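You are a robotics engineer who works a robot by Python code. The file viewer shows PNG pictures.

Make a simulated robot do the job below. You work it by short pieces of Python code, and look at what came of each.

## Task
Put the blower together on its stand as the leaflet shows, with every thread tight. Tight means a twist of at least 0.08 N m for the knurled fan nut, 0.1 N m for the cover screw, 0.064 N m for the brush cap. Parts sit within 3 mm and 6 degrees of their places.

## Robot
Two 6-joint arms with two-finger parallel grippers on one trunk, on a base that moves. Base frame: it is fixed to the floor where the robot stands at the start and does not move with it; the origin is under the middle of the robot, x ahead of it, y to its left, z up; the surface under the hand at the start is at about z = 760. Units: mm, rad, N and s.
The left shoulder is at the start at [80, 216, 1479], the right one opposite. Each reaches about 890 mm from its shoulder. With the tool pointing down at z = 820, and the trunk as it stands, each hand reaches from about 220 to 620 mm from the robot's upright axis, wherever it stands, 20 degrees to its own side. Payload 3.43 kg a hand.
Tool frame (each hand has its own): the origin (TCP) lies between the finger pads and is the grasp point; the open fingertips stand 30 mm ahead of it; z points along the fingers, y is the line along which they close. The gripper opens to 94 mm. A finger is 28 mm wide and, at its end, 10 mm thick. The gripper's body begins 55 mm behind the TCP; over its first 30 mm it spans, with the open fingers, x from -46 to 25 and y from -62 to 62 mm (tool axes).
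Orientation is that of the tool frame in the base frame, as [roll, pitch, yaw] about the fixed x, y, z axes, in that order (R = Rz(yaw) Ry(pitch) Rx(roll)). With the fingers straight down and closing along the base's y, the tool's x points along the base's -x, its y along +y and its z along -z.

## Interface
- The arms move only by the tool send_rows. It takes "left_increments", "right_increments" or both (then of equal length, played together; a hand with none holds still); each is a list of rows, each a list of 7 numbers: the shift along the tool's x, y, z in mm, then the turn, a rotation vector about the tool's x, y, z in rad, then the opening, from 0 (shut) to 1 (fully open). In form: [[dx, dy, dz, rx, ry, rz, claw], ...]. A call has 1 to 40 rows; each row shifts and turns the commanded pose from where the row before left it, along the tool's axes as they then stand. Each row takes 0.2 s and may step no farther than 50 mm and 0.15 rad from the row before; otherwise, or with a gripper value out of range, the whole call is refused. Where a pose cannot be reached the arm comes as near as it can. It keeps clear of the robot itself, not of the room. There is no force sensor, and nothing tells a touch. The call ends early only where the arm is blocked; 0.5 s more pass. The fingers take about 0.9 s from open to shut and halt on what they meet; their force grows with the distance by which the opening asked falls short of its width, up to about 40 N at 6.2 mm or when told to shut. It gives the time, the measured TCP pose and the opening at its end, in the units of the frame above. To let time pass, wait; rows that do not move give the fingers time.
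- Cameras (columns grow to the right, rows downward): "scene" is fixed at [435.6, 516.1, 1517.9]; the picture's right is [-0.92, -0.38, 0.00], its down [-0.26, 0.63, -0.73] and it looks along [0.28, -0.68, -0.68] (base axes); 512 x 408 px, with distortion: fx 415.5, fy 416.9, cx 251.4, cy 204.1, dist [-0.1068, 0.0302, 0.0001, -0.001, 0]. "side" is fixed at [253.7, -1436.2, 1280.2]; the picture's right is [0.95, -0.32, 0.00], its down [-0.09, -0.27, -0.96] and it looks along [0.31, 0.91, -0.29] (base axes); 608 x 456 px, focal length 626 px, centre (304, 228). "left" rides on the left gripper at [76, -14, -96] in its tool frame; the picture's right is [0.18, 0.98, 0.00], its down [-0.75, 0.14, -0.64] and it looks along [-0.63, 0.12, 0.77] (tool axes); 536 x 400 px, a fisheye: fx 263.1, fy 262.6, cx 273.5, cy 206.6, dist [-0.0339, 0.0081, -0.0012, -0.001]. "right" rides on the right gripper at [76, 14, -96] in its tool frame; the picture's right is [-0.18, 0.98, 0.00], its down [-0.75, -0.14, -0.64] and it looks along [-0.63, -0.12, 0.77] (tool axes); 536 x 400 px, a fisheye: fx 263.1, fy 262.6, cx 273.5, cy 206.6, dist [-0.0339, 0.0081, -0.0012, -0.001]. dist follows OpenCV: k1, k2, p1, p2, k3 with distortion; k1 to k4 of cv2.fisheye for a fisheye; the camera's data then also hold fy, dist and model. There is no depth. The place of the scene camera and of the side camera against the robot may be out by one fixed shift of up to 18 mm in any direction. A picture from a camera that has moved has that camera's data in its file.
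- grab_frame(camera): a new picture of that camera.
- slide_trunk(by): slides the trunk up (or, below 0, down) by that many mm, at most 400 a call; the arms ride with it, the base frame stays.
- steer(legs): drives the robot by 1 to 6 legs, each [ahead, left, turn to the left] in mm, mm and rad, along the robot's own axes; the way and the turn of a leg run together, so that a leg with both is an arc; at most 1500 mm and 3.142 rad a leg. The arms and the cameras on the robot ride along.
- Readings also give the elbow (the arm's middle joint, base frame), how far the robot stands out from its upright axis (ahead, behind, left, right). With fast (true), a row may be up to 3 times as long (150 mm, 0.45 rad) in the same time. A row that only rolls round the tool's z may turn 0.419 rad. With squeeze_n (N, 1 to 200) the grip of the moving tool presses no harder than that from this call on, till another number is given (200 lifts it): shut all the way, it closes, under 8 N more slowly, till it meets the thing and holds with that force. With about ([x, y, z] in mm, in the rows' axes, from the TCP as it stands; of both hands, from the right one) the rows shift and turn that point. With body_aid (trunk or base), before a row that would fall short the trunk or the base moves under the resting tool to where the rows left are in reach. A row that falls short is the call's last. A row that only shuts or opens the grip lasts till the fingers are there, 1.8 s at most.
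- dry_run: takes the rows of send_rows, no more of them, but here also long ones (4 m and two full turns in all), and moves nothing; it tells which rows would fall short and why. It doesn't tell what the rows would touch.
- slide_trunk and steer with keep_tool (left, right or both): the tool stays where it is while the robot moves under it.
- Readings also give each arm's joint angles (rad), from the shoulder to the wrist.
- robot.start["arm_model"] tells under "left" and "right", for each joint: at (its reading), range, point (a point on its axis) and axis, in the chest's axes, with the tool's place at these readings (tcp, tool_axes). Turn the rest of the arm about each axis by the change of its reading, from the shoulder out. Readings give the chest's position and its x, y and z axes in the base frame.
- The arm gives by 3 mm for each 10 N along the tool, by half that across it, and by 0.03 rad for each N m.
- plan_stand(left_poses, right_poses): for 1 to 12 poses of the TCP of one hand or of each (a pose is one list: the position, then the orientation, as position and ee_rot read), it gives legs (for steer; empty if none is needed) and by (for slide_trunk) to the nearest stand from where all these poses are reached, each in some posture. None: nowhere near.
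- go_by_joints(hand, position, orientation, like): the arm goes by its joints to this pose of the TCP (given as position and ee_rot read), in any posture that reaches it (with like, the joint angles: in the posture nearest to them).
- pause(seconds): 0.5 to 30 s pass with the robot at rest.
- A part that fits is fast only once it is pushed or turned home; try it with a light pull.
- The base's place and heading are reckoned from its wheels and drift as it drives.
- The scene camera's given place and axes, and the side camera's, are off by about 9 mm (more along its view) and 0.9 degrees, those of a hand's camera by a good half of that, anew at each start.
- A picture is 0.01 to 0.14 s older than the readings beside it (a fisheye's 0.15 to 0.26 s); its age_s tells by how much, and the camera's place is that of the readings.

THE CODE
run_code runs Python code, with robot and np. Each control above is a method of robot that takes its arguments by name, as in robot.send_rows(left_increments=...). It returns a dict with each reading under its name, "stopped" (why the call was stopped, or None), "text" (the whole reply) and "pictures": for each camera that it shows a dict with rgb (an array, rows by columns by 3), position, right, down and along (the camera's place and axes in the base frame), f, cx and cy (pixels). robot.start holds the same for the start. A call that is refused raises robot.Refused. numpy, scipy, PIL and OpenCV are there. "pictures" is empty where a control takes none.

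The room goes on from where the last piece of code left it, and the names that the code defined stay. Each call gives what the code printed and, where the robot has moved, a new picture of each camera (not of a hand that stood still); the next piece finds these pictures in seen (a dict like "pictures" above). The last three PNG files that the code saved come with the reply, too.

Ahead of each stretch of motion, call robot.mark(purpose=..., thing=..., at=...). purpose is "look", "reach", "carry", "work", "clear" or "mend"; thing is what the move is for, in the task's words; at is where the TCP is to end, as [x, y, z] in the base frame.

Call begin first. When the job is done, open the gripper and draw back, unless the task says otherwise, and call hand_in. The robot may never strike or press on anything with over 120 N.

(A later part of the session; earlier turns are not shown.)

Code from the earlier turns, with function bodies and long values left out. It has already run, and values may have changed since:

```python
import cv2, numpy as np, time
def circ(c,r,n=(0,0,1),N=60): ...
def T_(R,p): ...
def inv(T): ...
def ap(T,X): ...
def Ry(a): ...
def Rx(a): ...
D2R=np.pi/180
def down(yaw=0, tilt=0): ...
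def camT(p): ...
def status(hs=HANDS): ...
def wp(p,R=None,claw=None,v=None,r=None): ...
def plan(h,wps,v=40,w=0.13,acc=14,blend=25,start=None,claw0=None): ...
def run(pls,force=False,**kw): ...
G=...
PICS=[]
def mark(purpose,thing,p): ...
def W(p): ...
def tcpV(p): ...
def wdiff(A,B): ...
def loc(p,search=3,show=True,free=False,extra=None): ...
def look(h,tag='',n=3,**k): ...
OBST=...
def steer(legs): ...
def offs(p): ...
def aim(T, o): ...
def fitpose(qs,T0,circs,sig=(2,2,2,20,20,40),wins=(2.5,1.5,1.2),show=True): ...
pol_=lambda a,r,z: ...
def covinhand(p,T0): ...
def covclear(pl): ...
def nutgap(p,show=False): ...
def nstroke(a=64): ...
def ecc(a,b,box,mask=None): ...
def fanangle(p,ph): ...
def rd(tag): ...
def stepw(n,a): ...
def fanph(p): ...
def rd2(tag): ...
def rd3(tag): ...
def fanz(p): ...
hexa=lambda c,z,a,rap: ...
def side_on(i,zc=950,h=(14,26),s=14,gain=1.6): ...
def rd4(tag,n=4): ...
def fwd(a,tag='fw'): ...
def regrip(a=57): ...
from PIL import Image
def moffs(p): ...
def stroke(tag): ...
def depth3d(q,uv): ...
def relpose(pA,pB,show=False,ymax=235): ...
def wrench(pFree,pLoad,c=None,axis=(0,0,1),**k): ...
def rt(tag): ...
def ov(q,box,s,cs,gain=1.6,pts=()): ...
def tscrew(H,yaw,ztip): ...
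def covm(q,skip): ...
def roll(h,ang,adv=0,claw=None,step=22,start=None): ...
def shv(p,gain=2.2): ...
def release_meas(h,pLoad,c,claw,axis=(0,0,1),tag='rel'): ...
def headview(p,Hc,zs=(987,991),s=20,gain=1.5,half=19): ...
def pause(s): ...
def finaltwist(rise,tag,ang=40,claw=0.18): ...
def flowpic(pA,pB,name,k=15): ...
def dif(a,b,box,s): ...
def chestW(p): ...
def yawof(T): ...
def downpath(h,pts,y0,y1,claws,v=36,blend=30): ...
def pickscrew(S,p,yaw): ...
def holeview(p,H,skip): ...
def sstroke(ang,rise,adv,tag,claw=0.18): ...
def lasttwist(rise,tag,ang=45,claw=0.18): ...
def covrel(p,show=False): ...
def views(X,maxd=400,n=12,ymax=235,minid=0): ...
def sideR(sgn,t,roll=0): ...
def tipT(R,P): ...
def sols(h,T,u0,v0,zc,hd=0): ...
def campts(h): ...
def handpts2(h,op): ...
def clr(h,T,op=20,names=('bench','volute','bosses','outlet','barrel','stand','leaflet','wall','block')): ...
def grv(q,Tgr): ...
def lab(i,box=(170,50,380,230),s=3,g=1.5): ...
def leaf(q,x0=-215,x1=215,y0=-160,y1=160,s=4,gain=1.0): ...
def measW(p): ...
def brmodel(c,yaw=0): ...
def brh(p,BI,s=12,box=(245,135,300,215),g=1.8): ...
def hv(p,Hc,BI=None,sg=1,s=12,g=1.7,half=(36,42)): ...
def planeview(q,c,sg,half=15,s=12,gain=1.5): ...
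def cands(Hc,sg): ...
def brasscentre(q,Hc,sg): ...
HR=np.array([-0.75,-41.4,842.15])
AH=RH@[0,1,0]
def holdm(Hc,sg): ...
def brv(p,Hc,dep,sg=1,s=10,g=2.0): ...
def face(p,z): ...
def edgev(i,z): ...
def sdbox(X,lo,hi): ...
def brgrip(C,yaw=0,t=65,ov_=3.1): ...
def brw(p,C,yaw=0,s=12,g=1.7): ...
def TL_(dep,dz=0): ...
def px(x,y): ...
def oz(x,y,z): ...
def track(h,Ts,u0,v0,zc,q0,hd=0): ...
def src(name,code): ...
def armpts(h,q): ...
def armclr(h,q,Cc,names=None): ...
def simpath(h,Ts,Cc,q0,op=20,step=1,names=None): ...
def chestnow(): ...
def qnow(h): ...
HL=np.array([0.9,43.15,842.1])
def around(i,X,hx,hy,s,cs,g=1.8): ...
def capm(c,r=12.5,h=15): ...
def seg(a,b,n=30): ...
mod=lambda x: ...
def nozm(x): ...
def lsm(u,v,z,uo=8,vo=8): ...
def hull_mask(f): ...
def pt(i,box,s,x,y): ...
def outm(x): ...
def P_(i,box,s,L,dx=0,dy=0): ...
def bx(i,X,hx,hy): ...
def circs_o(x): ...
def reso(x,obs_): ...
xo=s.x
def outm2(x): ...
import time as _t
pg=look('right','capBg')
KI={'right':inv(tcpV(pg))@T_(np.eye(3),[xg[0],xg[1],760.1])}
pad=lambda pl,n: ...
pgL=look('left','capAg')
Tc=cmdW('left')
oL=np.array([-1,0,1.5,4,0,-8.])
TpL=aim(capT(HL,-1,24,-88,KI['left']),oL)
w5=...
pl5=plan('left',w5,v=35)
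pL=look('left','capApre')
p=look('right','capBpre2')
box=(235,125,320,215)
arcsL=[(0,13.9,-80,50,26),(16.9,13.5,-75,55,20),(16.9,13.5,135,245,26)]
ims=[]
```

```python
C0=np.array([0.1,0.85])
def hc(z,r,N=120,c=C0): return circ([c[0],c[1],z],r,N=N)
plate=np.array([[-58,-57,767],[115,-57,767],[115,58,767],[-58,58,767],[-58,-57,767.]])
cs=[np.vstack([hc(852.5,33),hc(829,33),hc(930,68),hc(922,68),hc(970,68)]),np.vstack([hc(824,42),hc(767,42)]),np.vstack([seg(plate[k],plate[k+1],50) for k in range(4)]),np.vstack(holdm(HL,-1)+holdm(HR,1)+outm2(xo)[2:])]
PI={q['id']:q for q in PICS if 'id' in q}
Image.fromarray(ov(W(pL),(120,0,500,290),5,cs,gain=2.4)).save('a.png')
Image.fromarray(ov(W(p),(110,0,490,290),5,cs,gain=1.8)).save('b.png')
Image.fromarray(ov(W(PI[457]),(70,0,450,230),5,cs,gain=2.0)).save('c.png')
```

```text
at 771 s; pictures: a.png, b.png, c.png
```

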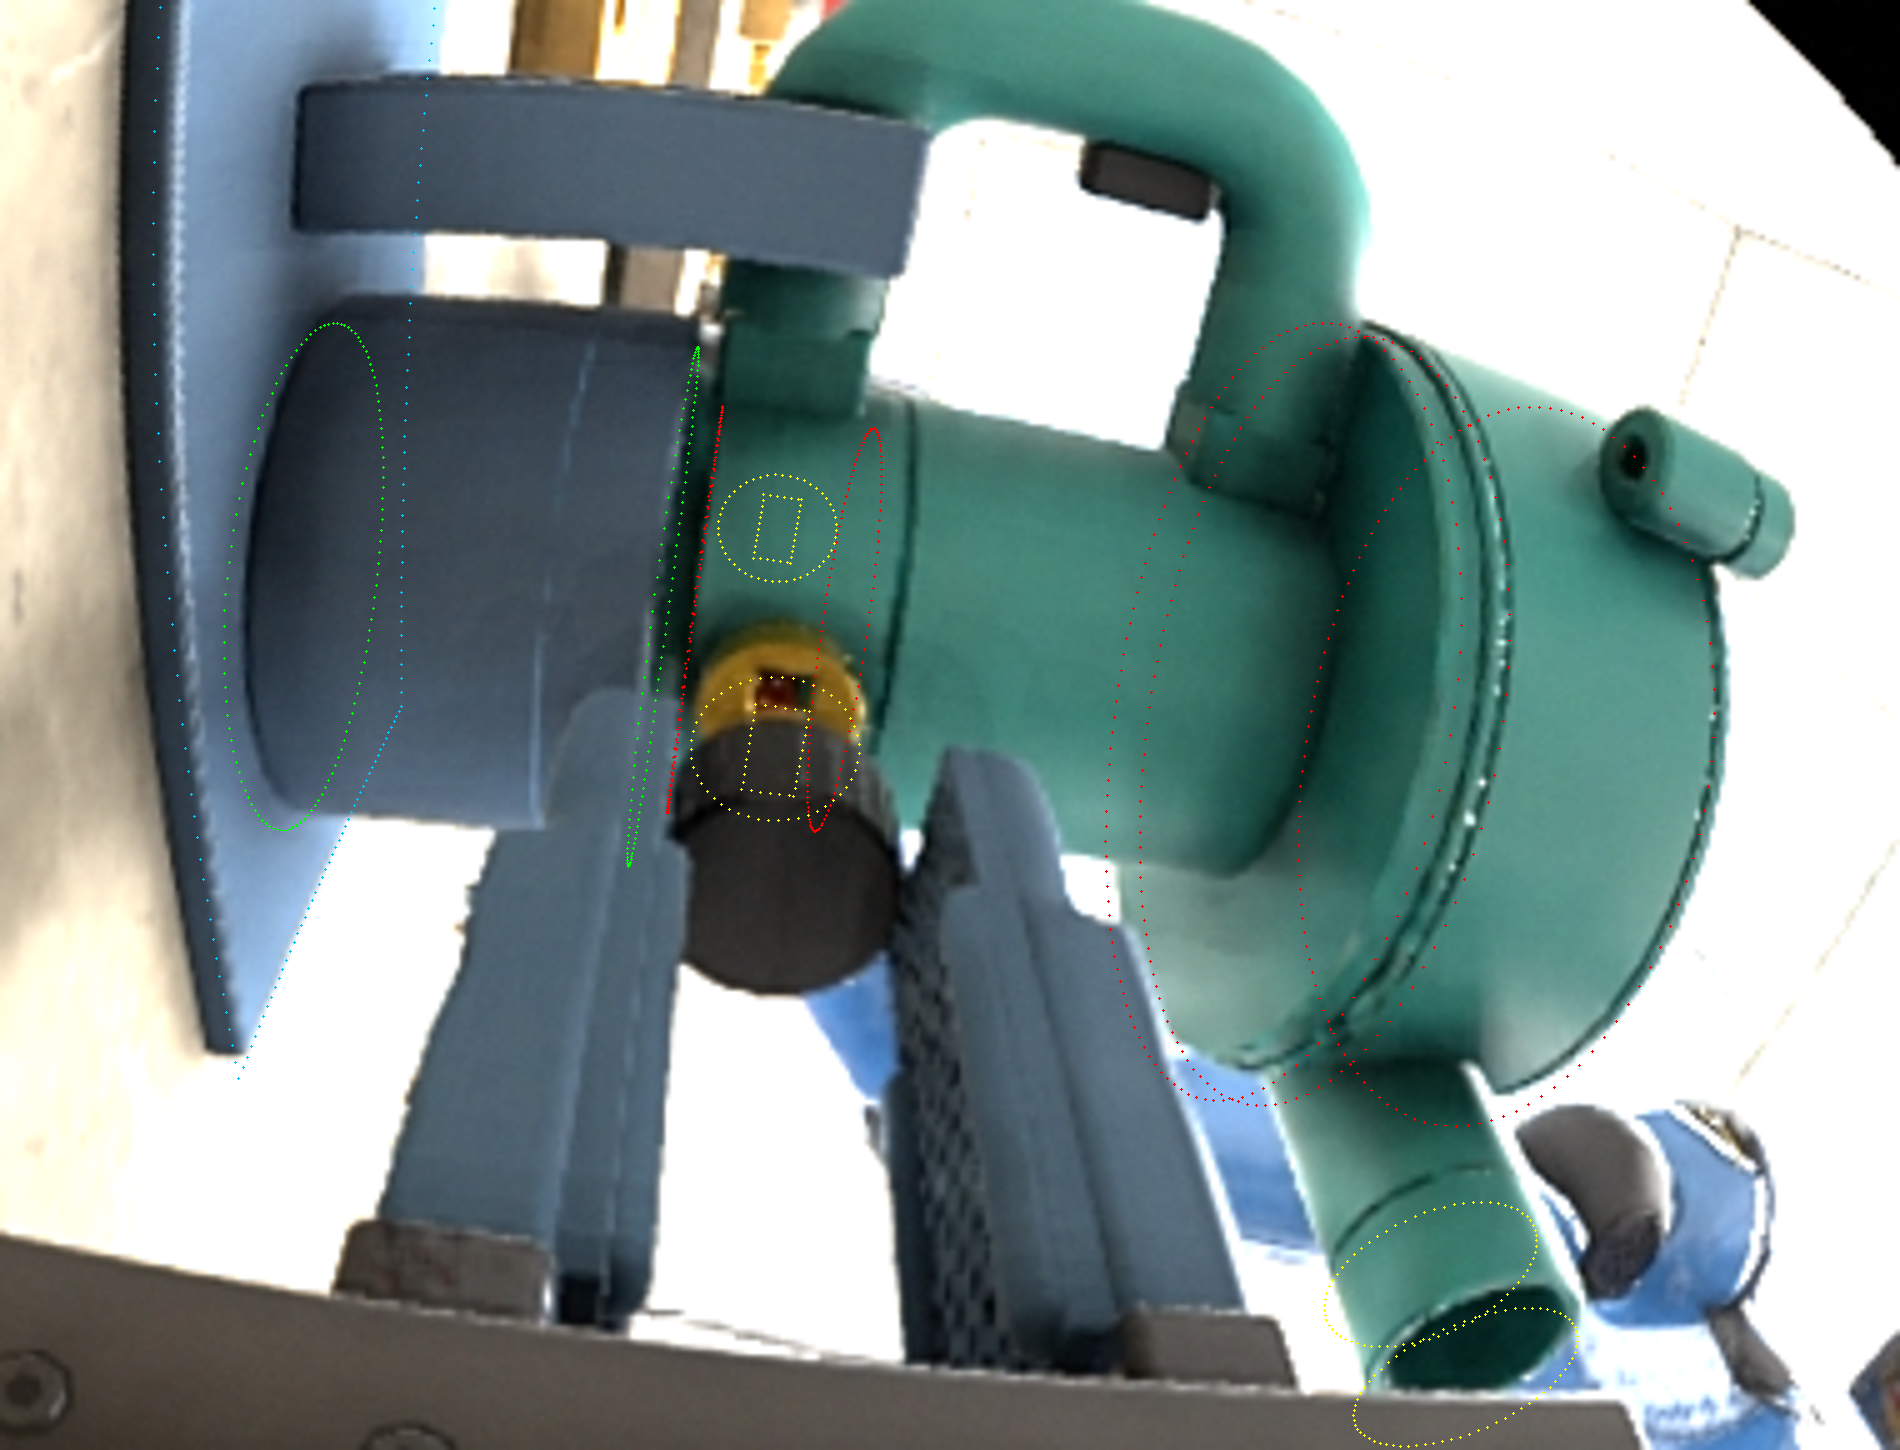

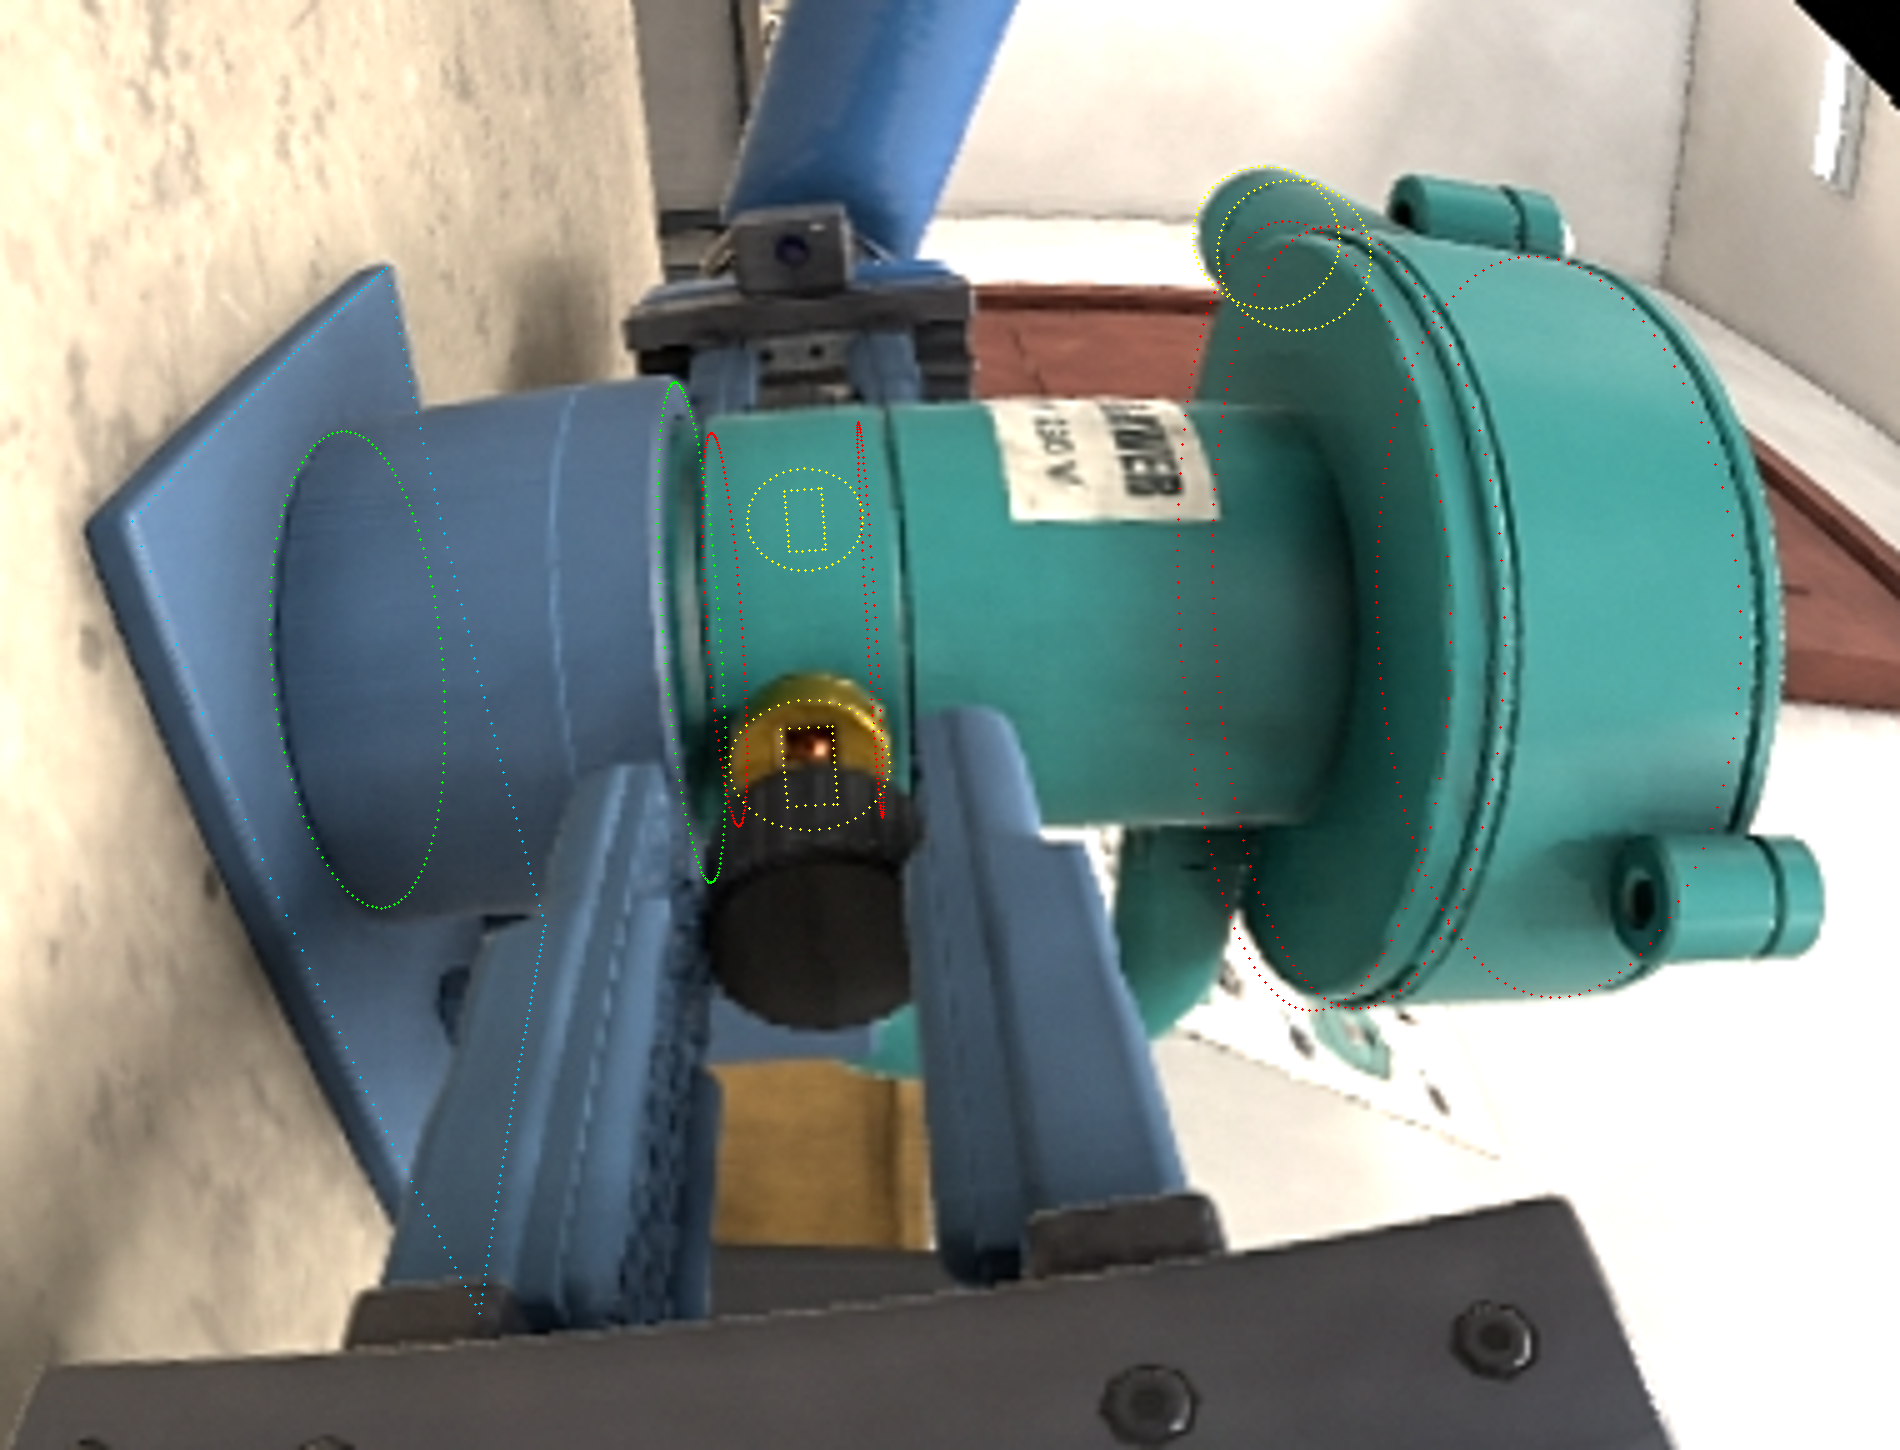

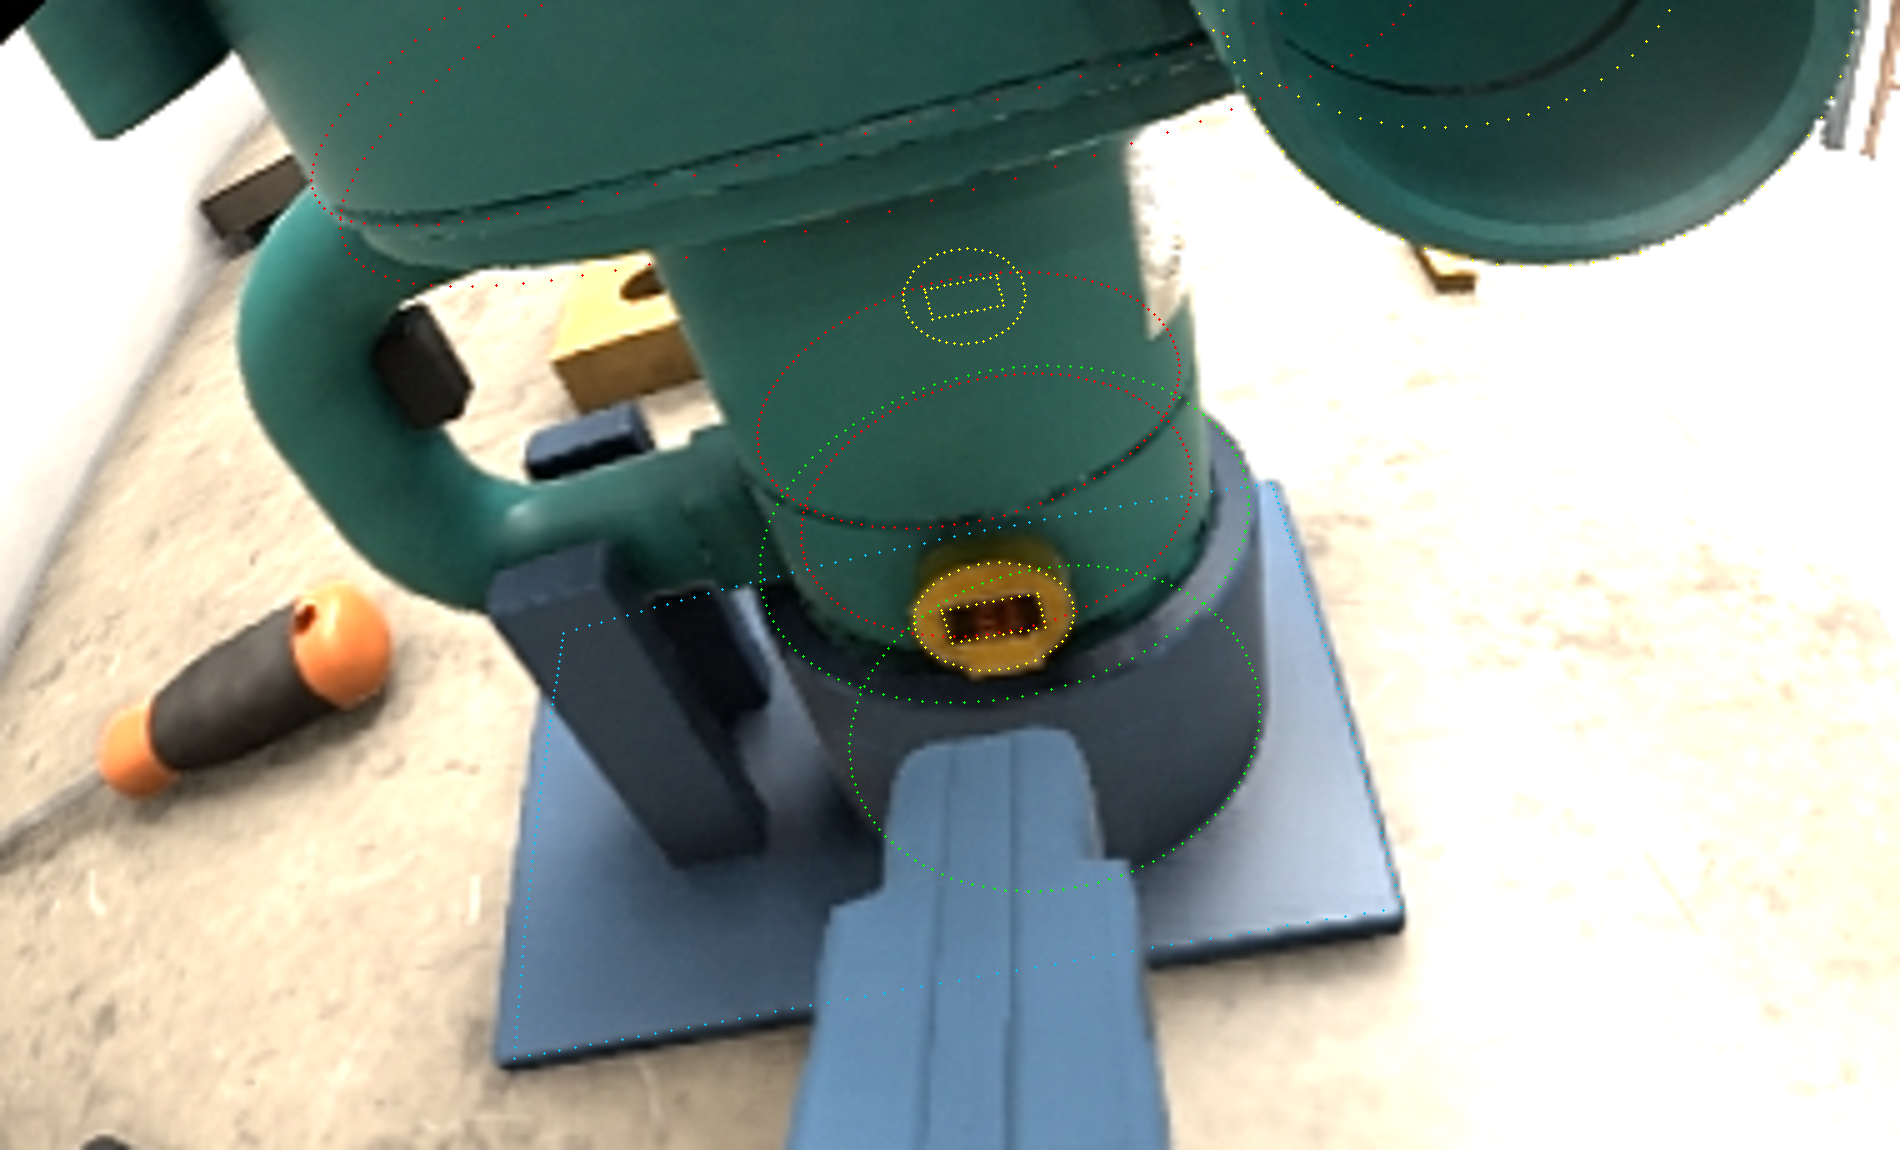

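```python
src('libG','''
HP0=dict(cx=0.1,cy=0.85,tx=0,ty=0,yaw=-1.2,z1=856.5,r1=34.6,rb=35,z2=930,r2=67.5,z3=968,r3=67.6,rv=68,L=42.3,zh=842.1,rh=11,sx=0.1,sy=0.5,rc=42.5,zc=769,pv1=59,pv0=-59,pu0=-60,ou=-45.3,oe=106.5,oz=950.3,ori=14.9,os=19.5,ors=17.2)
HSIG=dict(cx=1,cy=1,tx=3,ty=3,yaw=0.5,z1=3,r1=2,rb=2,z2=3,r2=2,z3=3,r3=2,rv=2,L=0.5,zh=1,rh=0.5,sx=1,sy=1,rc=2,zc=3,pv1=3,pv0=3,pu0=3,ou=2,oe=2,oz=2,ori=1,os=2,ors=1)
def HT(P): return T_(Rot.from_rotvec([P['tx']*1e-3,P['ty']*1e-3,0]).as_matrix()@Rz(P['yaw']*D2R),[P['cx'],P['cy'],842])@T_(np.eye(3),[0,0,-842])
def silline(c,r,z0,z1,side):
    d=c[:2]; D=np.linalg.norm(d); a=np.arctan2(d[1],d[0])+side*np.arccos(r/D); return np.c_[np.full(60,r*np.cos(a)),np.full(60,r*np.sin(a)),np.linspace(z0,z1,60)]
def feat(n,P,cam):
    H=HT(P); c=ap(inv(H),cam); S=T_(np.eye(3),[P['sx'],P['sy'],0]); cs=ap(inv(S),cam)
    def arc(z,r,c=c,w=1.0):
        D=np.linalg.norm(c[:2]); a=np.arctan2(c[1],c[0])+np.linspace(-1,1,160)*np.arccos(r/D)*w; return np.c_[r*np.cos(a),r*np.sin(a),np.full(160,z)]
    if n in('s1','s2','s3'): return ap(H,arc(P['z'+n[1]],P['r'+n[1]],w=1.1))
    if n[:2]=='b_': return ap(H,silline(c,P['rb'],830,921,int(n[2:])))
    if n[:2]=='v_': return ap(H,silline(c,P['rv'],931,967,int(n[2:])))
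    if n[:2]=='c_': return ap(S,silline(cs,P['rc'],770,823,int(n[2:])))
    if n=='cb': return ap(S,arc(P['zc'],P['rc'],cs))
    if n=='pv1': return np.c_[np.linspace(-60,117,200),np.full(200,P['pv1']),np.full(200,760.1)]
    if n=='pv0': return np.c_[np.linspace(-60,117,200),np.full(200,P['pv0']),np.full(200,760.1)]
    if n=='pu0': return np.c_[np.full(200,P['pu0']),np.linspace(-59,59,200),np.full(200,760.1)]
    if n in('HL','HR'): return ap(H,circ([0,P['L']*(1 if n=='HL' else -1),P['zh']],P['rh'],n=(0,1,0),N=200))
    if n=='oi': return ap(H,circ([P['ou'],P['oe'],P['oz']],P['ori'],n=(0,1,0),N=300))
    if n=='os': return ap(H,circ([P['ou'],P['oe']-P['os'],P['oz']],P['ors'],n=(0,1,0),N=300))
DARK=('s1','s2','s3','os')
def darkline(f,X,N,win):
    g=f.mean(2); t=np.arange(-win-2,win+2.01,0.125); out=[];ok=[]
    for x,n in zip(X,N):
        pr=map_coordinates(g,[x[1]+t*n[1],x[0]+t*n[0]],order=3,mode='nearest',prefilter=False); d=np.gradient(np.gradient(pr,t),t)
        k=np.argmax(np.where(abs(t)<=win,d,-1e9)); w=np.clip(d-0.4*d[k],0,None)*(abs(t-t[k])<1)
        if d[k]<2 or abs(t[k])>win-0.1: out.append(x); ok.append(False); continue
        out.append(x+n*(w*t).sum()/w.sum()); ok.append(True)
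    return np.array(out),np.array(ok)
def snap(p,n,U,step=4,win=1.3):
    from scipy.interpolate import interp1d
    U=np.array(U,float); s=np.r_[0,np.cumsum(np.linalg.norm(np.diff(U,axis=0),axis=1))]; f=interp1d(s,U,axis=0,kind=min(len(U)-1,3),fill_value='extrapolate')
    t=np.linspace(0,s[-1],max(3,int(s[-1]/step))); X=f(t); d=f(t+0.3)-f(t-0.3); d/=np.linalg.norm(d,axis=1)[:,None]; N=np.c_[d[:,1],-d[:,0]]
    E,ok=(darkline if n in DARK else coledge)(p['f32'],X,N,win); return E[ok]
def hbundle(obs,pri,P0,free=True,show=True):
    """obs: {id:[(name,E)]}; pri: {id:(TCP pose, sig6)}"""
    ids=list(obs); keys=list(P0) if free is True else list(free)
    def unpack(x):
        P=dict(P0); P.update({k:P0[k]+x[j] for j,k in enumerate(keys)}); Ts={}
        for a,i in enumerate(ids):
            y=x[len(keys)+6*a:len(keys)+6*a+6]; T=pri[i][0]; Ts[i]=T_(Rot.from_rotvec(y[3:]*1e-3).as_matrix()@T[:3,:3],T[:3,3]+y[:3])
        return P,Ts
    sg=np.r_[[HSIG[k] for k in keys],np.concatenate([pri[i][1] for i in ids])]
    def res(x,det=False):
        P,Ts=unpack(x); out=[]
        for i in ids:
            q=withT(PICS[i],Ts[i]@G['HE'][PICS[i]['cam']])
            for n,E in obs[i]:
                if len(E): 
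                    r=curvedist(q,feat(n,P,q['position']),E); out.append(r/0.2*min(1,(10/len(E))**0.5))
                    if det: print(i,n,len(E),'%.2f/%.2f'%(np.median(r),np.median(abs(r))),end=' | ')
            if det: print()
        return np.concatenate(out+[x/sg])
    s=least_squares(res,np.zeros(len(sg)),loss='soft_l1',x_scale=sg,max_nfev=25,diff_step=None); P,Ts=unpack(s.x); sd=np.sqrt(np.diag(np.linalg.inv(s.jac.T@s.jac)))
    if show:
        if show>1: res(s.x,True); print({k:round(P[k],2) for k in keys})
        for a,i in enumerate(ids): print(i,'d',s.x[len(keys)+6*a:][:6].round(2),'sd',sd[len(keys)+6*a:][:6].round(2))
    return P,Ts
''')
def Zp(x0,L): return [(x0+x/5-0.5,y/5-0.5) for x,y in L]
man={468:(120,{'s1':[(912,410),(916,470),(911,560),(897,650),(876,745)],'b_-1':[(930,402),(1040,423),(1160,450)],'b_1':[(1070,853),(1110,858),(1220,875)],
 's3':[(1712,580),(1719,660),(1712,760),(1680,880),(1630,980),(1560,1060),(1515,1088)],'s2':[(1390,328),(1450,380),(1490,470),(1510,600),(1497,750),(1455,890),(1390,985)],
 'v_-1':[(1420,338),(1520,375),(1610,413)],'c_-1':[(370,297),(480,300),(600,307),(690,317)],'c_1':[(360,817),(480,826)],'cb':[(300,350),(265,440),(247,560),(247,670),(265,770)],
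 'pv1':[(124,20),(120,200),(127,420),(145,660),(175,880),(203,1040)],'HL':[(700,690),(725,660),(780,642),(835,658),(860,695)],'os':[(1338,1238),(1380,1202),(1430,1178),(1480,1167)],'oi':[(1392,1370),(1430,1330),(1490,1303),(1545,1298),(1570,1315),(1555,1350),(1510,1382)]}),
469:(110,{'s1':[(885,420),(893,520),(905,620),(915,700)],'b_-1':[(740,415),(860,407),(980,402)],'b_1':[(1050,824),(1110,825),(1200,824)],
 's2':[(1350,235),(1420,290),(1480,400),(1515,540),(1520,670),(1497,820),(1450,940),(1395,1000)],'s3':[(1610,275),(1680,350),(1735,460),(1760,580),(1762,700),(1740,815)],
 'v_1':[(1430,1001),(1580,996)],'c_-1':[(440,407),(540,390),(630,379)],'cb':[(300,490),(280,570),(280,680),(297,790),(325,860)],
 'pv0':[(95,555),(190,790),(290,1010),(385,1210)],'pu0':[(100,500),(220,390),(350,280)],'HR':[(738,745),(760,718),(810,702),(860,715),(885,745)]}),
457:(70,{'s1':[(760,490),(820,517),(900,527),(1050,498),(1130,452),(1180,400)],'b_-1':[(660,265),(690,340),(720,415)],'b_1':[(1196,330),(1205,400)],
 's2':[(370,213),(520,205),(700,175),(900,125),(1080,75),(1190,45)],'pv1':[(520,1068),(650,1050),(780,1030)],'c_1':[(1260,560),(1266,690)],'cb':[(1250,780),(1200,840),(1150,870)],
 'HL':[(940,660),(915,625),(935,585),(995,563),(1055,575),(1073,610),(1058,645)],'oi':[(1262,10),(1300,120),(1400,200),(1530,228),(1680,195),(1780,110),(1815,10)]})}
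obsH={i:[(n,snap(PICS[i],n,Zp(x0_,L))) for n,L in d.items()] for i,(x0_,d) in man.items()}
# sort out which silhouette side is which
for i in obsH:
    q=W(PICS[i]); new=[]
    for n,E in obsH[i]:
        if n[1]=='_' and len(E):
            n=min((n[:2]+'1',n[:2]+'-1'),key=lambda m:np.abs(curvedist(q,feat(m,HP0,q['position']),E)).mean())
        new.append((n,E))
    obsH[i]=new
def measprior(p,d=(-1,3.5,-0.5)): T=measW(p); return (T_(T[:3,:3],T[:3,3]+d),np.array([2,2,2,5,5,5.]))
priH={468:measprior(PICS[468]),469:measprior(PICS[469]),457:(tcpV(PICS[457]),np.array([0.15,0.15,0.15,0.5,0.5,0.5]))}
HP,TsH=hbundle(obsH,priH,HP0,show=2)
for i in (468,469): print(i,TsH[i][:3,3].round(2),wdiff(TsH[i],tcpV(PICS[i])))
print(ap(HT(HP),[0,HP['L'],HP['zh']]),ap(HT(HP),[0,-HP['L'],HP['zh']]))
```

```text
468 s1 12 -0.06/0.24 | 468 b_-1 10 -0.25/0.27 | 468 b_1 6 1.33/1.33 | 468 s3 23 -0.06/0.17 | 468 s2 32 0.08/0.11 | 468 v_-1 10 0.03/0.11 | 468 c_-1 16 0.01/0.09 | 468 c_1 6 0.05/0.08 | 468 cb 21 -0.03/0.07 | 468 pv1 51 -0.01/0.08 | 468 HL 9 -0.06/0.28 | 468 os 8 -0.03/0.17 | 468 oi 3 -0.02/0.22 | 
469 s1 10 0.11/0.33 | 469 b_-1 12 0.27/0.27 | 469 b_1 7 -0.06/0.29 | 469 s2 37 -0.04/0.08 | 469 s3 29 0.00/0.19 | 469 v_1 7 0.03/0.13 | 469 c_-1 9 -0.09/0.18 | 469 cb 16 0.01/0.09 | 469 pv0 12 0.03/0.06 | 469 pu0 16 -0.02/0.06 | 469 HR 7 -0.59/0.59 | 
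457 s1 21 0.02/0.12 | 457 b_-1 7 0.12/0.49 | 457 b_1 3 -0.00/0.05 | 457 s2 19 -0.00/0.91 | 457 pv1 13 -0.04/0.18 | 457 c_1 6 -0.13/0.13 | 457 cb 2 -0.13/0.25 | 457 HL 14 -0.01/0.14 | 457 oi 29 -0.01/0.22 | 
{'cx': np.float64(0.19), 'cy': np.float64(0.44), 'tx': np.float64(-1.63), 'ty': np.float64(-2.24), 'yaw': np.float64(-1.18), 'z1': np.float64(855.5), 'r1': np.float64(35.96), 'rb': np.float64(35.8), 'z2': np.float64(930.22), 'r2': np.float64(67.48), 'z3': np.float64(971.54), 'r3': np.float64(67.83), 'rv': np.float64(67.6), 'L': np.float64(42.19), 'zh': np.float64(841.49), 'rh': np.float64(11.11), 'sx': np.float64(0.05), 'sy': np.float64(-0.21), 'rc': np.float64(43.55), 'zc': np.float64(768.13), 'pv1': np.float64(58.25), 'pv0': np.float64(-58.82), 'pu0': np.float64(-58.63), 'ou': np.float64(-45.54), 'oe': np.float64(103.32), 'oz': np.float64(950.54), 'ori': np.float64(15.82), 'os': np.float64(19.03), 'ors': np.float64(17.95)}
468 d [-2.25  0.27 -0.88 -3.12  1.13  5.46] sd [0.34 0.33 0.31 2.8  1.44 2.83]
469 d [ 1.55  1.56 -1.19  0.91 -0.94  5.1 ] sd [0.31 0.54 0.34 2.36 1.19 1.68]
457 d [-0.    0.01  0.    0.    0.44  0.61] sd [0.15 0.15 0.15 0.49 0.7  0.95]
468 [  7.85 107.43 841.36] [-3.21  3.3  -1.05 -2.95  1.25  5.12]
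469 [ -14.86 -100.46  840.88] [ 1.28  1.08 -1.18  1.   -1.19  7.02]
[  1.06  42.62 841.42] [ -0.68 -41.73 841.56]
at 771 s; pictures: none, as the robot has not moved
```

```python
src('libH','''
def handmask(p,op,K=None):
    q=toolcam(p); m=np.zeros(p['f32'].shape[:2],np.uint8); o=op/2
    B=[surf((-14,s*o if s>0 else -o-10,2),(14,o+10 if s>0 else -o,30),4) for s in (-1,1)]+[surf((-16.5,o if s>0 else -o-15,-48),(16.5,o+15 if s>0 else -o,4),4) for s in (-1,1)]+[surf((-25,-62,-80),(25,62,-44),6)]
    if K is not None: B+=[np.vstack(K)]
    for P in B:
        uv=np.array(proj(q,P)); cv2.fillConvexPoly(m,np.round(uv[ConvexHull(uv).vertices]).astype(np.int32),1)
    m[300:]=1; yy,xx=np.indices(m.shape); m[np.hypot(xx-273.5,yy-206.6)>262]=1; m[:4]=1; m[:,:4]=1; m[:,-4:]=1
    return cv2.dilate(m,np.ones((5,5),np.uint8))>0
def hidden(P,X,cam):
    H=HT(P); out=np.zeros(len(X),bool); d=cam-X; L=np.linalg.norm(d,axis=1); d/=L[:,None]
    for t in np.arange(7,170,2.5):
        Y=X+d*t; Yh=ap(inv(H),Y)
        sd=np.min([sdcyl(Yh,(0,0,0),(0,0,1),P['rb'],800,925),sdcyl(Yh,(0,0,0),(0,0,1),P['rv'],923,974),sdcyl(Y,(0,0,0),(0,0,1),P['rc'],760,824),sdcyl(Yh,(P['ou'],0,P['oz']),(0,1,0),17.5,30,P['oe']-1),
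                   sdbox(Y,(-58,-58,750),(117,58,768))],0)
        sd2=np.min([sdbox(Y,(60,-27,760),(84,27,862)),sdbox(Yh,(36,-13,828),(75,13,856)),sdbox(Yh,(80,-12,830),(110,12,925)),sdbox(Yh,(38,-13,895),(100,13,925))]+[sdcyl(Y,(*b,0),(0,0,1),9.5,946,988) for b in ((-65.2,40.8),(66.8,36.9),(-2.2,-75.2))],0)
        out|=((sd<-0.6)|(sd2<1))&(t<L)
    return out
HF=['s1','s2','s3','b_1','b_-1','v_1','v_-1','c_1','c_-1','cb','pv0','pv1','pu0','HL','HR','os','oi']
def hdetect(p,T,P,win,mask,names=HF):
    q=withT(p,T@G['HE'][p['cam']]); cam=q['position']; out=[]
    for n in names:
        if (n in('HL','pv1','oi') and cam[1]<60) or (n in('HR','pv0') and cam[1]>-60) or (n=='pu0' and cam[0]>-60): continue
        X=feat(n,P,cam); ok=(X-cam)@q['along']>0.3*np.linalg.norm(X-cam,axis=1); uv=np.array(proj(q,X)); d=np.gradient(uv,axis=0); d/=np.linalg.norm(d,axis=1)[:,None]+1e-9
        s=np.r_[0,np.cumsum(np.linalg.norm(np.diff(uv,axis=0),axis=1))]; k=np.unique(np.searchsorted(s,np.arange(1,s[-1]-1,4.0))); k=k[ok[k]]
        r=np.round(uv[k]).astype(int); k=k[(r[:,0]>=0)&(r[:,0]<536)&(r[:,1]>=0)&(r[:,1]<400)]; r=np.round(uv[k]).astype(int); k=k[~mask[r[:,1],r[:,0]]]
        if n=='os':
            c=ap(HT(P),[P['ou'],P['oe']-P['os'],P['oz']]); k=k[((X[k]-c)*(cam-X[k])).sum(1)>0]
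        if len(k)<3: continue
        k=k[~hidden(P,X[k],cam)] if n!='oi' else k
        if len(k)<3: continue
        E,ok=(darkline if n in DARK else coledge)(p['f32'],uv[k],np.c_[d[k,1],-d[k,0]],win)
        if ok.sum()>=3: out.append((n,E[ok]))
    return out
VM={'left':np.array([-3.2,3.8,-1.3,-3,1,5.]),'right':np.array([0.6,5,-1.7,1,-1,5.])}
def hloc(p,K=None,wins=(3,1.5,1.0),show=True,sig=(2,2,2,5,5,5),names=HF):
    h=p['cam']; M=measW(p); v=VM[h]; T0=T_(Rot.from_rotvec(v[3:]*1e-3).as_matrix()@M[:3,:3],M[:3,3]+v[:3]); T=T0
    mask=handmask(p,p['r'][h+'_grip_width'],K)
    for win in wins:
        ob=hdetect(p,T,HP,win,mask,names); T=hbundle({p['id']:ob},{p['id']:(T0,np.array(sig,float))},HP,free=(),show=False)[1][p['id']]
    p['T']=T@G['HE'][h]; p['hobs']=ob; q=W(p)
    r=np.concatenate([curvedist(q,feat(n,HP,q['position']),E) for n,E in ob])
    if show: print('pic',p['id'],h,'n',len(r),'med %.2f'%np.median(abs(r)),'tcp',T[:3,3].round(2),'vis-meas',wdiff(T,M).round(1),'vis-cmd',offs(p).round(1))
    return p
def hshow(p,s=3,g=2.0,extra=[]):
    q=W(p); return dots(q,(0,0,536,300),s,[feat(n,HP,q['position']) for n,E in p['hobs']]+extra,[E for n,E in p['hobs']],g)
''')
for i in (468,469): PICS[i]['T']=TsH[i]@G['HE'][PICS[i]['cam']]
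# joint refinement with more pictures
ids=[430,438,448,454,457,431,425]
ob={}; pr_={}
for i in ids:
    pp_=PICS[i]; T=tcpV(pp_); ob[i]=hdetect(pp_,T,HP,2.0,handmask(pp_,pp_['r'][pp_['cam']+'_grip_width'])); pr_[i]=(T,np.array([0.2,0.2,0.2,0.7,0.7,0.7]))
for i in (468,469):
    pp_=PICS[i]; h=pp_['cam']; ob[i]=hdetect(pp_,tcpV(pp_),HP,1.3,handmask(pp_,26.5,capcirc(KI[h]@T_(np.eye(3),[0,0,-4 if h=='left' else 0]))+capcirc(KI[h]))); pr_[i]=priH[i]
t0=_t.time(); HP2,TsH=hbundle(ob,pr_,HP,show=2); print(_t.time()-t0)
print(ap(HT(HP2),[0,HP2['L'],HP2['zh']]),ap(HT(HP2),[0,-HP2['L'],HP2['zh']]),[TsH[i][:3,3].round(2) for i in (468,469)])
```

```text
430 s1 29 -0.02/0.22 | 430 s2 56 0.01/0.12 | 430 b_1 16 0.06/0.07 | 430 b_-1 16 0.03/0.28 | 430 v_-1 11 -0.13/0.53 | 430 c_1 10 -0.18/0.19 | 430 c_-1 5 0.04/0.17 | 430 cb 4 0.31/1.03 | 430 pv0 23 -0.05/0.55 | 430 HR 15 -0.10/0.41 | 
438 s1 28 0.00/0.28 | 438 s2 47 -0.01/0.10 | 438 b_1 17 0.06/0.13 | 438 b_-1 16 0.04/0.36 | 438 v_-1 10 -0.02/0.03 | 438 c_1 9 -0.10/0.15 | 438 c_-1 4 0.24/0.59 | 438 cb 8 0.44/0.44 | 438 pv0 22 -0.03/0.24 | 438 HR 22 0.16/0.22 | 
448 s1 28 -0.04/0.12 | 448 s2 49 0.12/0.26 | 448 b_1 14 0.38/0.67 | 448 b_-1 17 -0.02/0.27 | 448 v_-1 11 -0.04/0.22 | 448 c_1 10 -0.08/0.14 | 448 c_-1 6 -0.21/0.21 | 448 cb 6 -0.04/0.07 | 448 pv1 12 -0.09/0.20 | 448 HL 18 0.12/0.19 | 448 oi 41 -0.05/0.29 | 
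454 s1 27 0.02/0.12 | 454 s2 50 -0.03/0.21 | 454 b_1 18 -0.01/0.49 | 454 b_-1 18 0.00/0.25 | 454 v_-1 10 -0.02/0.15 | 454 c_1 10 -0.03/0.08 | 454 c_-1 9 -0.01/0.07 | 454 cb 11 0.04/0.08 | 454 pv1 14 -0.01/0.19 | 454 HL 18 0.05/0.14 | 454 oi 34 -0.05/0.23 | 
457 s1 27 0.03/0.13 | 457 s2 47 0.00/0.17 | 457 b_1 17 0.13/0.55 | 457 b_-1 18 -0.08/0.30 | 457 v_-1 9 -0.04/0.13 | 457 c_1 10 -0.14/0.14 | 457 c_-1 10 0.09/0.17 | 457 cb 11 0.17/0.17 | 457 pv1 16 -0.02/0.23 | 457 HL 21 0.05/0.15 | 457 oi 34 -0.02/0.25 | 
431 s1 18 -0.08/0.16 | 431 s2 12 0.05/0.32 | 431 b_1 5 0.89/1.00 | 431 b_-1 11 -0.02/0.08 | 431 c_1 8 0.34/0.34 | 431 c_-1 7 0.15/0.27 | 431 cb 19 -0.09/0.19 | 431 pv1 27 -0.10/0.25 | 431 pu0 16 0.29/0.29 | 431 HL 14 -0.01/0.10 | 431 oi 17 0.05/0.22 | 
425 s1 13 -0.15/0.81 | 425 s2 13 0.04/0.15 | 425 s3 7 -1.45/1.45 | 425 b_-1 7 0.08/0.17 | 425 c_1 6 0.17/0.17 | 425 c_-1 5 -0.39/0.39 | 425 cb 16 0.01/0.16 | 425 pv1 28 -0.06/0.25 | 425 pu0 16 0.27/0.31 | 425 HL 8 0.12/0.13 | 425 os 14 0.07/0.31 | 425 oi 23 0.02/0.50 | 
468 s1 16 0.01/0.15 | 468 s2 41 0.00/0.09 | 468 s3 22 0.03/0.18 | 468 b_-1 12 -0.04/0.11 | 468 v_-1 8 -0.00/0.07 | 468 c_1 8 -0.01/0.08 | 468 c_-1 17 -0.02/0.03 | 468 cb 29 0.04/0.08 | 468 pv1 52 0.05/0.07 | 468 HL 13 -0.10/0.17 | 468 os 7 -0.08/0.20 | 
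469 s1 15 0.23/0.33 | 469 s2 44 -0.04/0.11 | 469 s3 38 -0.00/0.19 | 469 b_1 9 -0.45/0.45 | 469 b_-1 27 0.38/0.38 | 469 v_1 9 -0.14/0.22 | 469 v_-1 9 0.11/0.25 | 469 c_1 3 0.61/0.61 | 469 c_-1 14 0.09/0.24 | 469 cb 28 -0.13/0.19 | 469 pv0 35 -0.03/0.15 | 469 pu0 19 -0.23/0.23 | 469 HR 11 -0.06/0.41 | 469 os 9 0.01/0.07 | 
{'cx': np.float64(0.47), 'cy': np.float64(0.67), 'tx': np.float64(-0.81), 'ty': np.float64(-0.83), 'yaw': np.float64(-1.13), 'z1': np.float64(855.83), 'r1': np.float64(36.26), 'rb': np.float64(35.94), 'z2': np.float64(930.98), 'r2': np.float64(68.1), 'z3': np.float64(972.68), 'r3': np.float64(68.07), 'rv': np.float64(67.88), 'L': np.float64(42.28), 'zh': np.float64(841.65), 'rh': np.float64(11.14), 'sx': np.float64(0.49), 'sy': np.float64(-0.16), 'rc': np.float64(43.85), 'zc': np.float64(767.97), 'pv1': np.float64(58.94), 'pv0': np.float64(-59.74), 'pu0': np.float64(-59.22), 'ou': np.float64(-45.72), 'oe': np.float64(103.72), 'oz': np.float64(950.66), 'ori': np.float64(15.71), 'os': np.float64(18.32), 'ors': np.float64(18.09)}
430 d [ 0.07 -0.23 -0.02  1.08 -1.54  0.1 ] sd [0.13 0.19 0.12 1.03 0.86 0.66]
438 d [ 0.71 -0.23 -0.09 -1.01 -1.48  6.24] sd [0.19 0.2  0.13 0.98 0.88 1.47]
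448 d [ 0.02  0.09 -0.04  1.11  2.2   2.71] sd [0.11 0.12 0.1  0.59 0.71 0.94]
454 d [-0.04  0.1  -0.11  0.36  2.22  4.09] sd [0.11 0.12 0.1  0.51 0.68 0.98]
457 d [-0.14  0.18 -0.13 -0.26  1.82  4.34] sd [0.12 0.13 0.1  0.52 0.68 1.04]
431 d [-0.1  -0.04 -0.54 -0.48  0.16  0.74] sd [0.16 0.17 0.19 0.65 0.6  0.77]
425 d [-0.06  0.    0.06  0.44 -0.01  0.43] sd [0.15 0.17 0.16 0.58 0.58 0.67]
468 d [-1.65  1.61 -0.58 -2.84  0.1   8.51] sd [0.23 0.16 0.16 1.46 0.85 1.92]
469 d [ 1.06  0.33 -0.61 -2.46  1.64  4.06] sd [0.22 0.2  0.16 1.35 0.97 1.62]
110.07192850112915
[  1.3   42.94 841.62] [ -0.36 -41.59 841.69] [array([  8.45, 108.77, 841.66]), array([ -15.34, -101.69,  841.46])]
at 771 s; pictures: none, as the robot has not moved
```

```python
HP=HP2; Hh_=HT(HP); HL=ap(Hh_,[0,HP['L'],HP['zh']]); HR=ap(Hh_,[0,-HP['L'],HP['zh']]); RH=Hh_[:3,:3]; AH=RH[:,1].copy()
OBST['barrel']=lambda X: sdcyl(X,(0.5,0.7,0),(0,0,1),36,760,925)
_st=OBST['stand']; OBST['stand']=lambda X: np.minimum(_st(X),sdcyl(X,(0.5,-0.1,0),(0,0,1),44,760,824))
for i in (468,469): PICS[i]['T']=TsH[i]@G['HE'][PICS[i]['cam']]; VM[PICS[i]['cam']]=wdiff(TsH[i],measW(PICS[i]))
print(VM)
arcsR=[(0,13.9,-50,80,26),(16.9,13.5,-55,75,20),(16.9,13.5,115,225,26)]
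for x in (pg,PICS[461],PICS[469]):
    K,Es=fitcap(x,KI['right'],arcsR,wins=(2,1.2)); print(K[:3,2:].T.round(3))
KL0=KI['left'].copy()
KI['left']=T_(np.eye(3),[-0.2,0.08,3.7])@KL0
def rel(p,show=True):
    h=p['cam']; Hc,sg=(HR,1) if h=='right' else (HL,-1); T=tcpV(p)@KI[h]; d=RH.T@(T[:3,3]-Hc); a=RH.T@T[:3,2]
    if show: print(h,'du %.2f gap %.2f dz %.2f  tilt u %.0f z %.0f mrad'%(d[0],-sg*d[1],d[2],a[0]*1e3,a[2]*1e3))
    return np.array([d[0],-sg*d[1],d[2]])
rel(p); rel(pL)
def capview(p,s=9,g=2.2):
    h=p['cam']; Hc,sg=(HR,1) if h=='right' else (HL,-1)
    return ov(W(p),(230,115,320,215),s,[circ(Hc,11.1,n=AH,N=50),holdm(Hc,sg)[1]]+capcirc(tcpV(p)@KI[h]),gain=g)
Image.fromarray(np.hstack([capview(p,g=1.8),capview(pL,g=2.6)])).save('a.png')
```

```text
{'left': array([-2.65,  5.11, -1.08, -2.84,  0.1 ,  8.51]), 'right': array([ 0.06,  3.83, -1.11, -2.46,  1.64,  4.06])}
cap dx [ 0.36 -0.1  -0.51 -0.09 37.29  0.  ] sd [0.13 0.06 0.19 0.32 4.92 0.01] [26, 16, 26] 0.68
[[-0.07 -0.   -1.  ]
 [-8.55 -0.06 39.27]]
cap dx [ 0.56 -0.15 -0.68 -0.01 60.01  0.  ] sd [0.14 0.07 0.21 0.3  3.73 0.01] [26, 15, 26] 0.9
[[-0.04 -0.   -1.  ]
 [-8.63 -0.11 39.12]]
cap dx [ 0.75 -0.09 -0.53  0.01 51.44  0.  ] sd [0.12 0.06 0.19 0.3  3.7  0.01] [24, 15, 26] 0.52
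[[-0.05 -0.   -1.  ]
 [-8.34 -0.05 39.26]]
right du -1.24 gap 21.76 dz 1.08  tilt u -2 z 5 mrad
left du -2.09 gap 22.11 dz 0.12  tilt u -2 z -1 mrad
at 771 s; pictures: a.png
```

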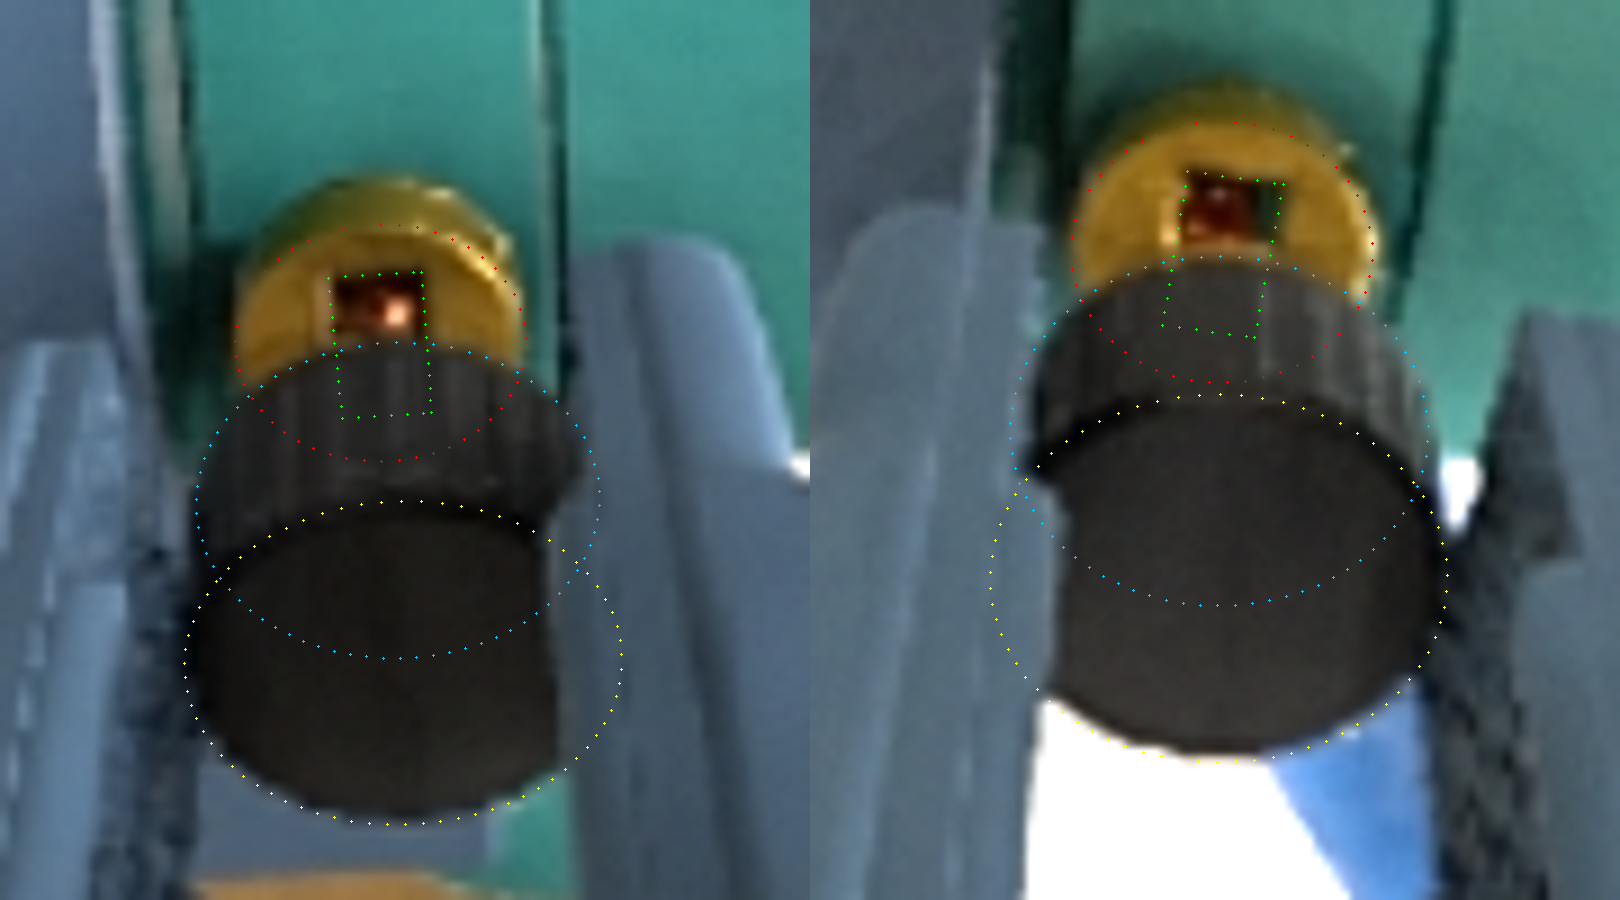

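```python
KI['left']=KI['left']@T_(KI['left'][:3,:3].T@Ry(0.02)@KI['left'][:3,:3],[0,0,0]); print(KI['left'][:3,2])
ROLL={'right':-97,'left':-88}
src('libI','''
HOLD={'right':lambda:(HR,1),'left':lambda:(HL,-1)}
def capcmd(h,gap,roll_,o,du=0,dz=0):
    Hc,sg=HOLD[h](); return aim(capT(Hc+np.array([du,0,dz]),sg,gap,roll_,KI[h]),o)
def both(pls,still=3,**kw):
    n=max(len(v) for v in pls.values())+still; return run({h:v+[v[-1]]*(n-len(v)) for h,v in pls.items()},**kw)
def clook(h,tag,K=True,**k):
    p=shot(h,tag=tag); return hloc(p,capcirc(KI[h]) if K else None,**k)
''')
PP={'right':p,'left':pL}; pls={}
for h in ('right','left'):
    o=offs(PP[h]); Ta,Tb=capcmd(h,10,ROLL[h],o),capcmd(h,2.2,ROLL[h],o)
    pls[h]=plan(h,[wp(Ta[:3,3],Ta[:3,:3]),wp(Tb[:3,3],Tb[:3,:3])],v=6,blend=3); print(h,clr(h,capT(*HOLD[h](),-4,ROLL[h],KI[h]),27))
both(pls,4)
t0=_t.time()
for h in ('right','left'): PP[h]=clook(h,'capm'); rel(PP[h])
print(_t.time()-t0)
Image.fromarray(np.hstack([capview(PP['right'],g=1.8),capview(PP['left'],g=2.6)])).save('a.png')
Image.fromarray(np.vstack([hshow(PP['right']),hshow(PP['left'])])).save('b.png')
```

```text
[-0.05  0.   -1.  ]
right {'bench': 14.3, 'barrel': 11.6, 'stand': 2.8}
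left {'bench': 18.6, 'barrel': 16.2, 'stand': 9.0}
pic 470 right n 251 med 0.22 tcp [-14.11 -82.68 838.82] vis-meas [-1.   2.4  0.3 -2.7  2.4  3.6] vis-cmd [-4.3 -2.4 -7.4  3.4  4.  -3.3]
right du -0.37 gap 2.75 dz -1.11  tilt u -2 z -6 mrad
pic 471 left n 218 med 0.12 tcp [ 10.76  88.65 841.29] vis-meas [-1.4  5.  -0.9 -2.1  0.8  6.4] vis-cmd [-2.8  1.7  0.5  3.7  4.  -0.6]
left du -0.12 gap 2.18 dz -0.46  tilt u -5 z 2 mrad
15.987073183059692
at 773 s; pictures: scene, right, left, side, a.png, b.png
```

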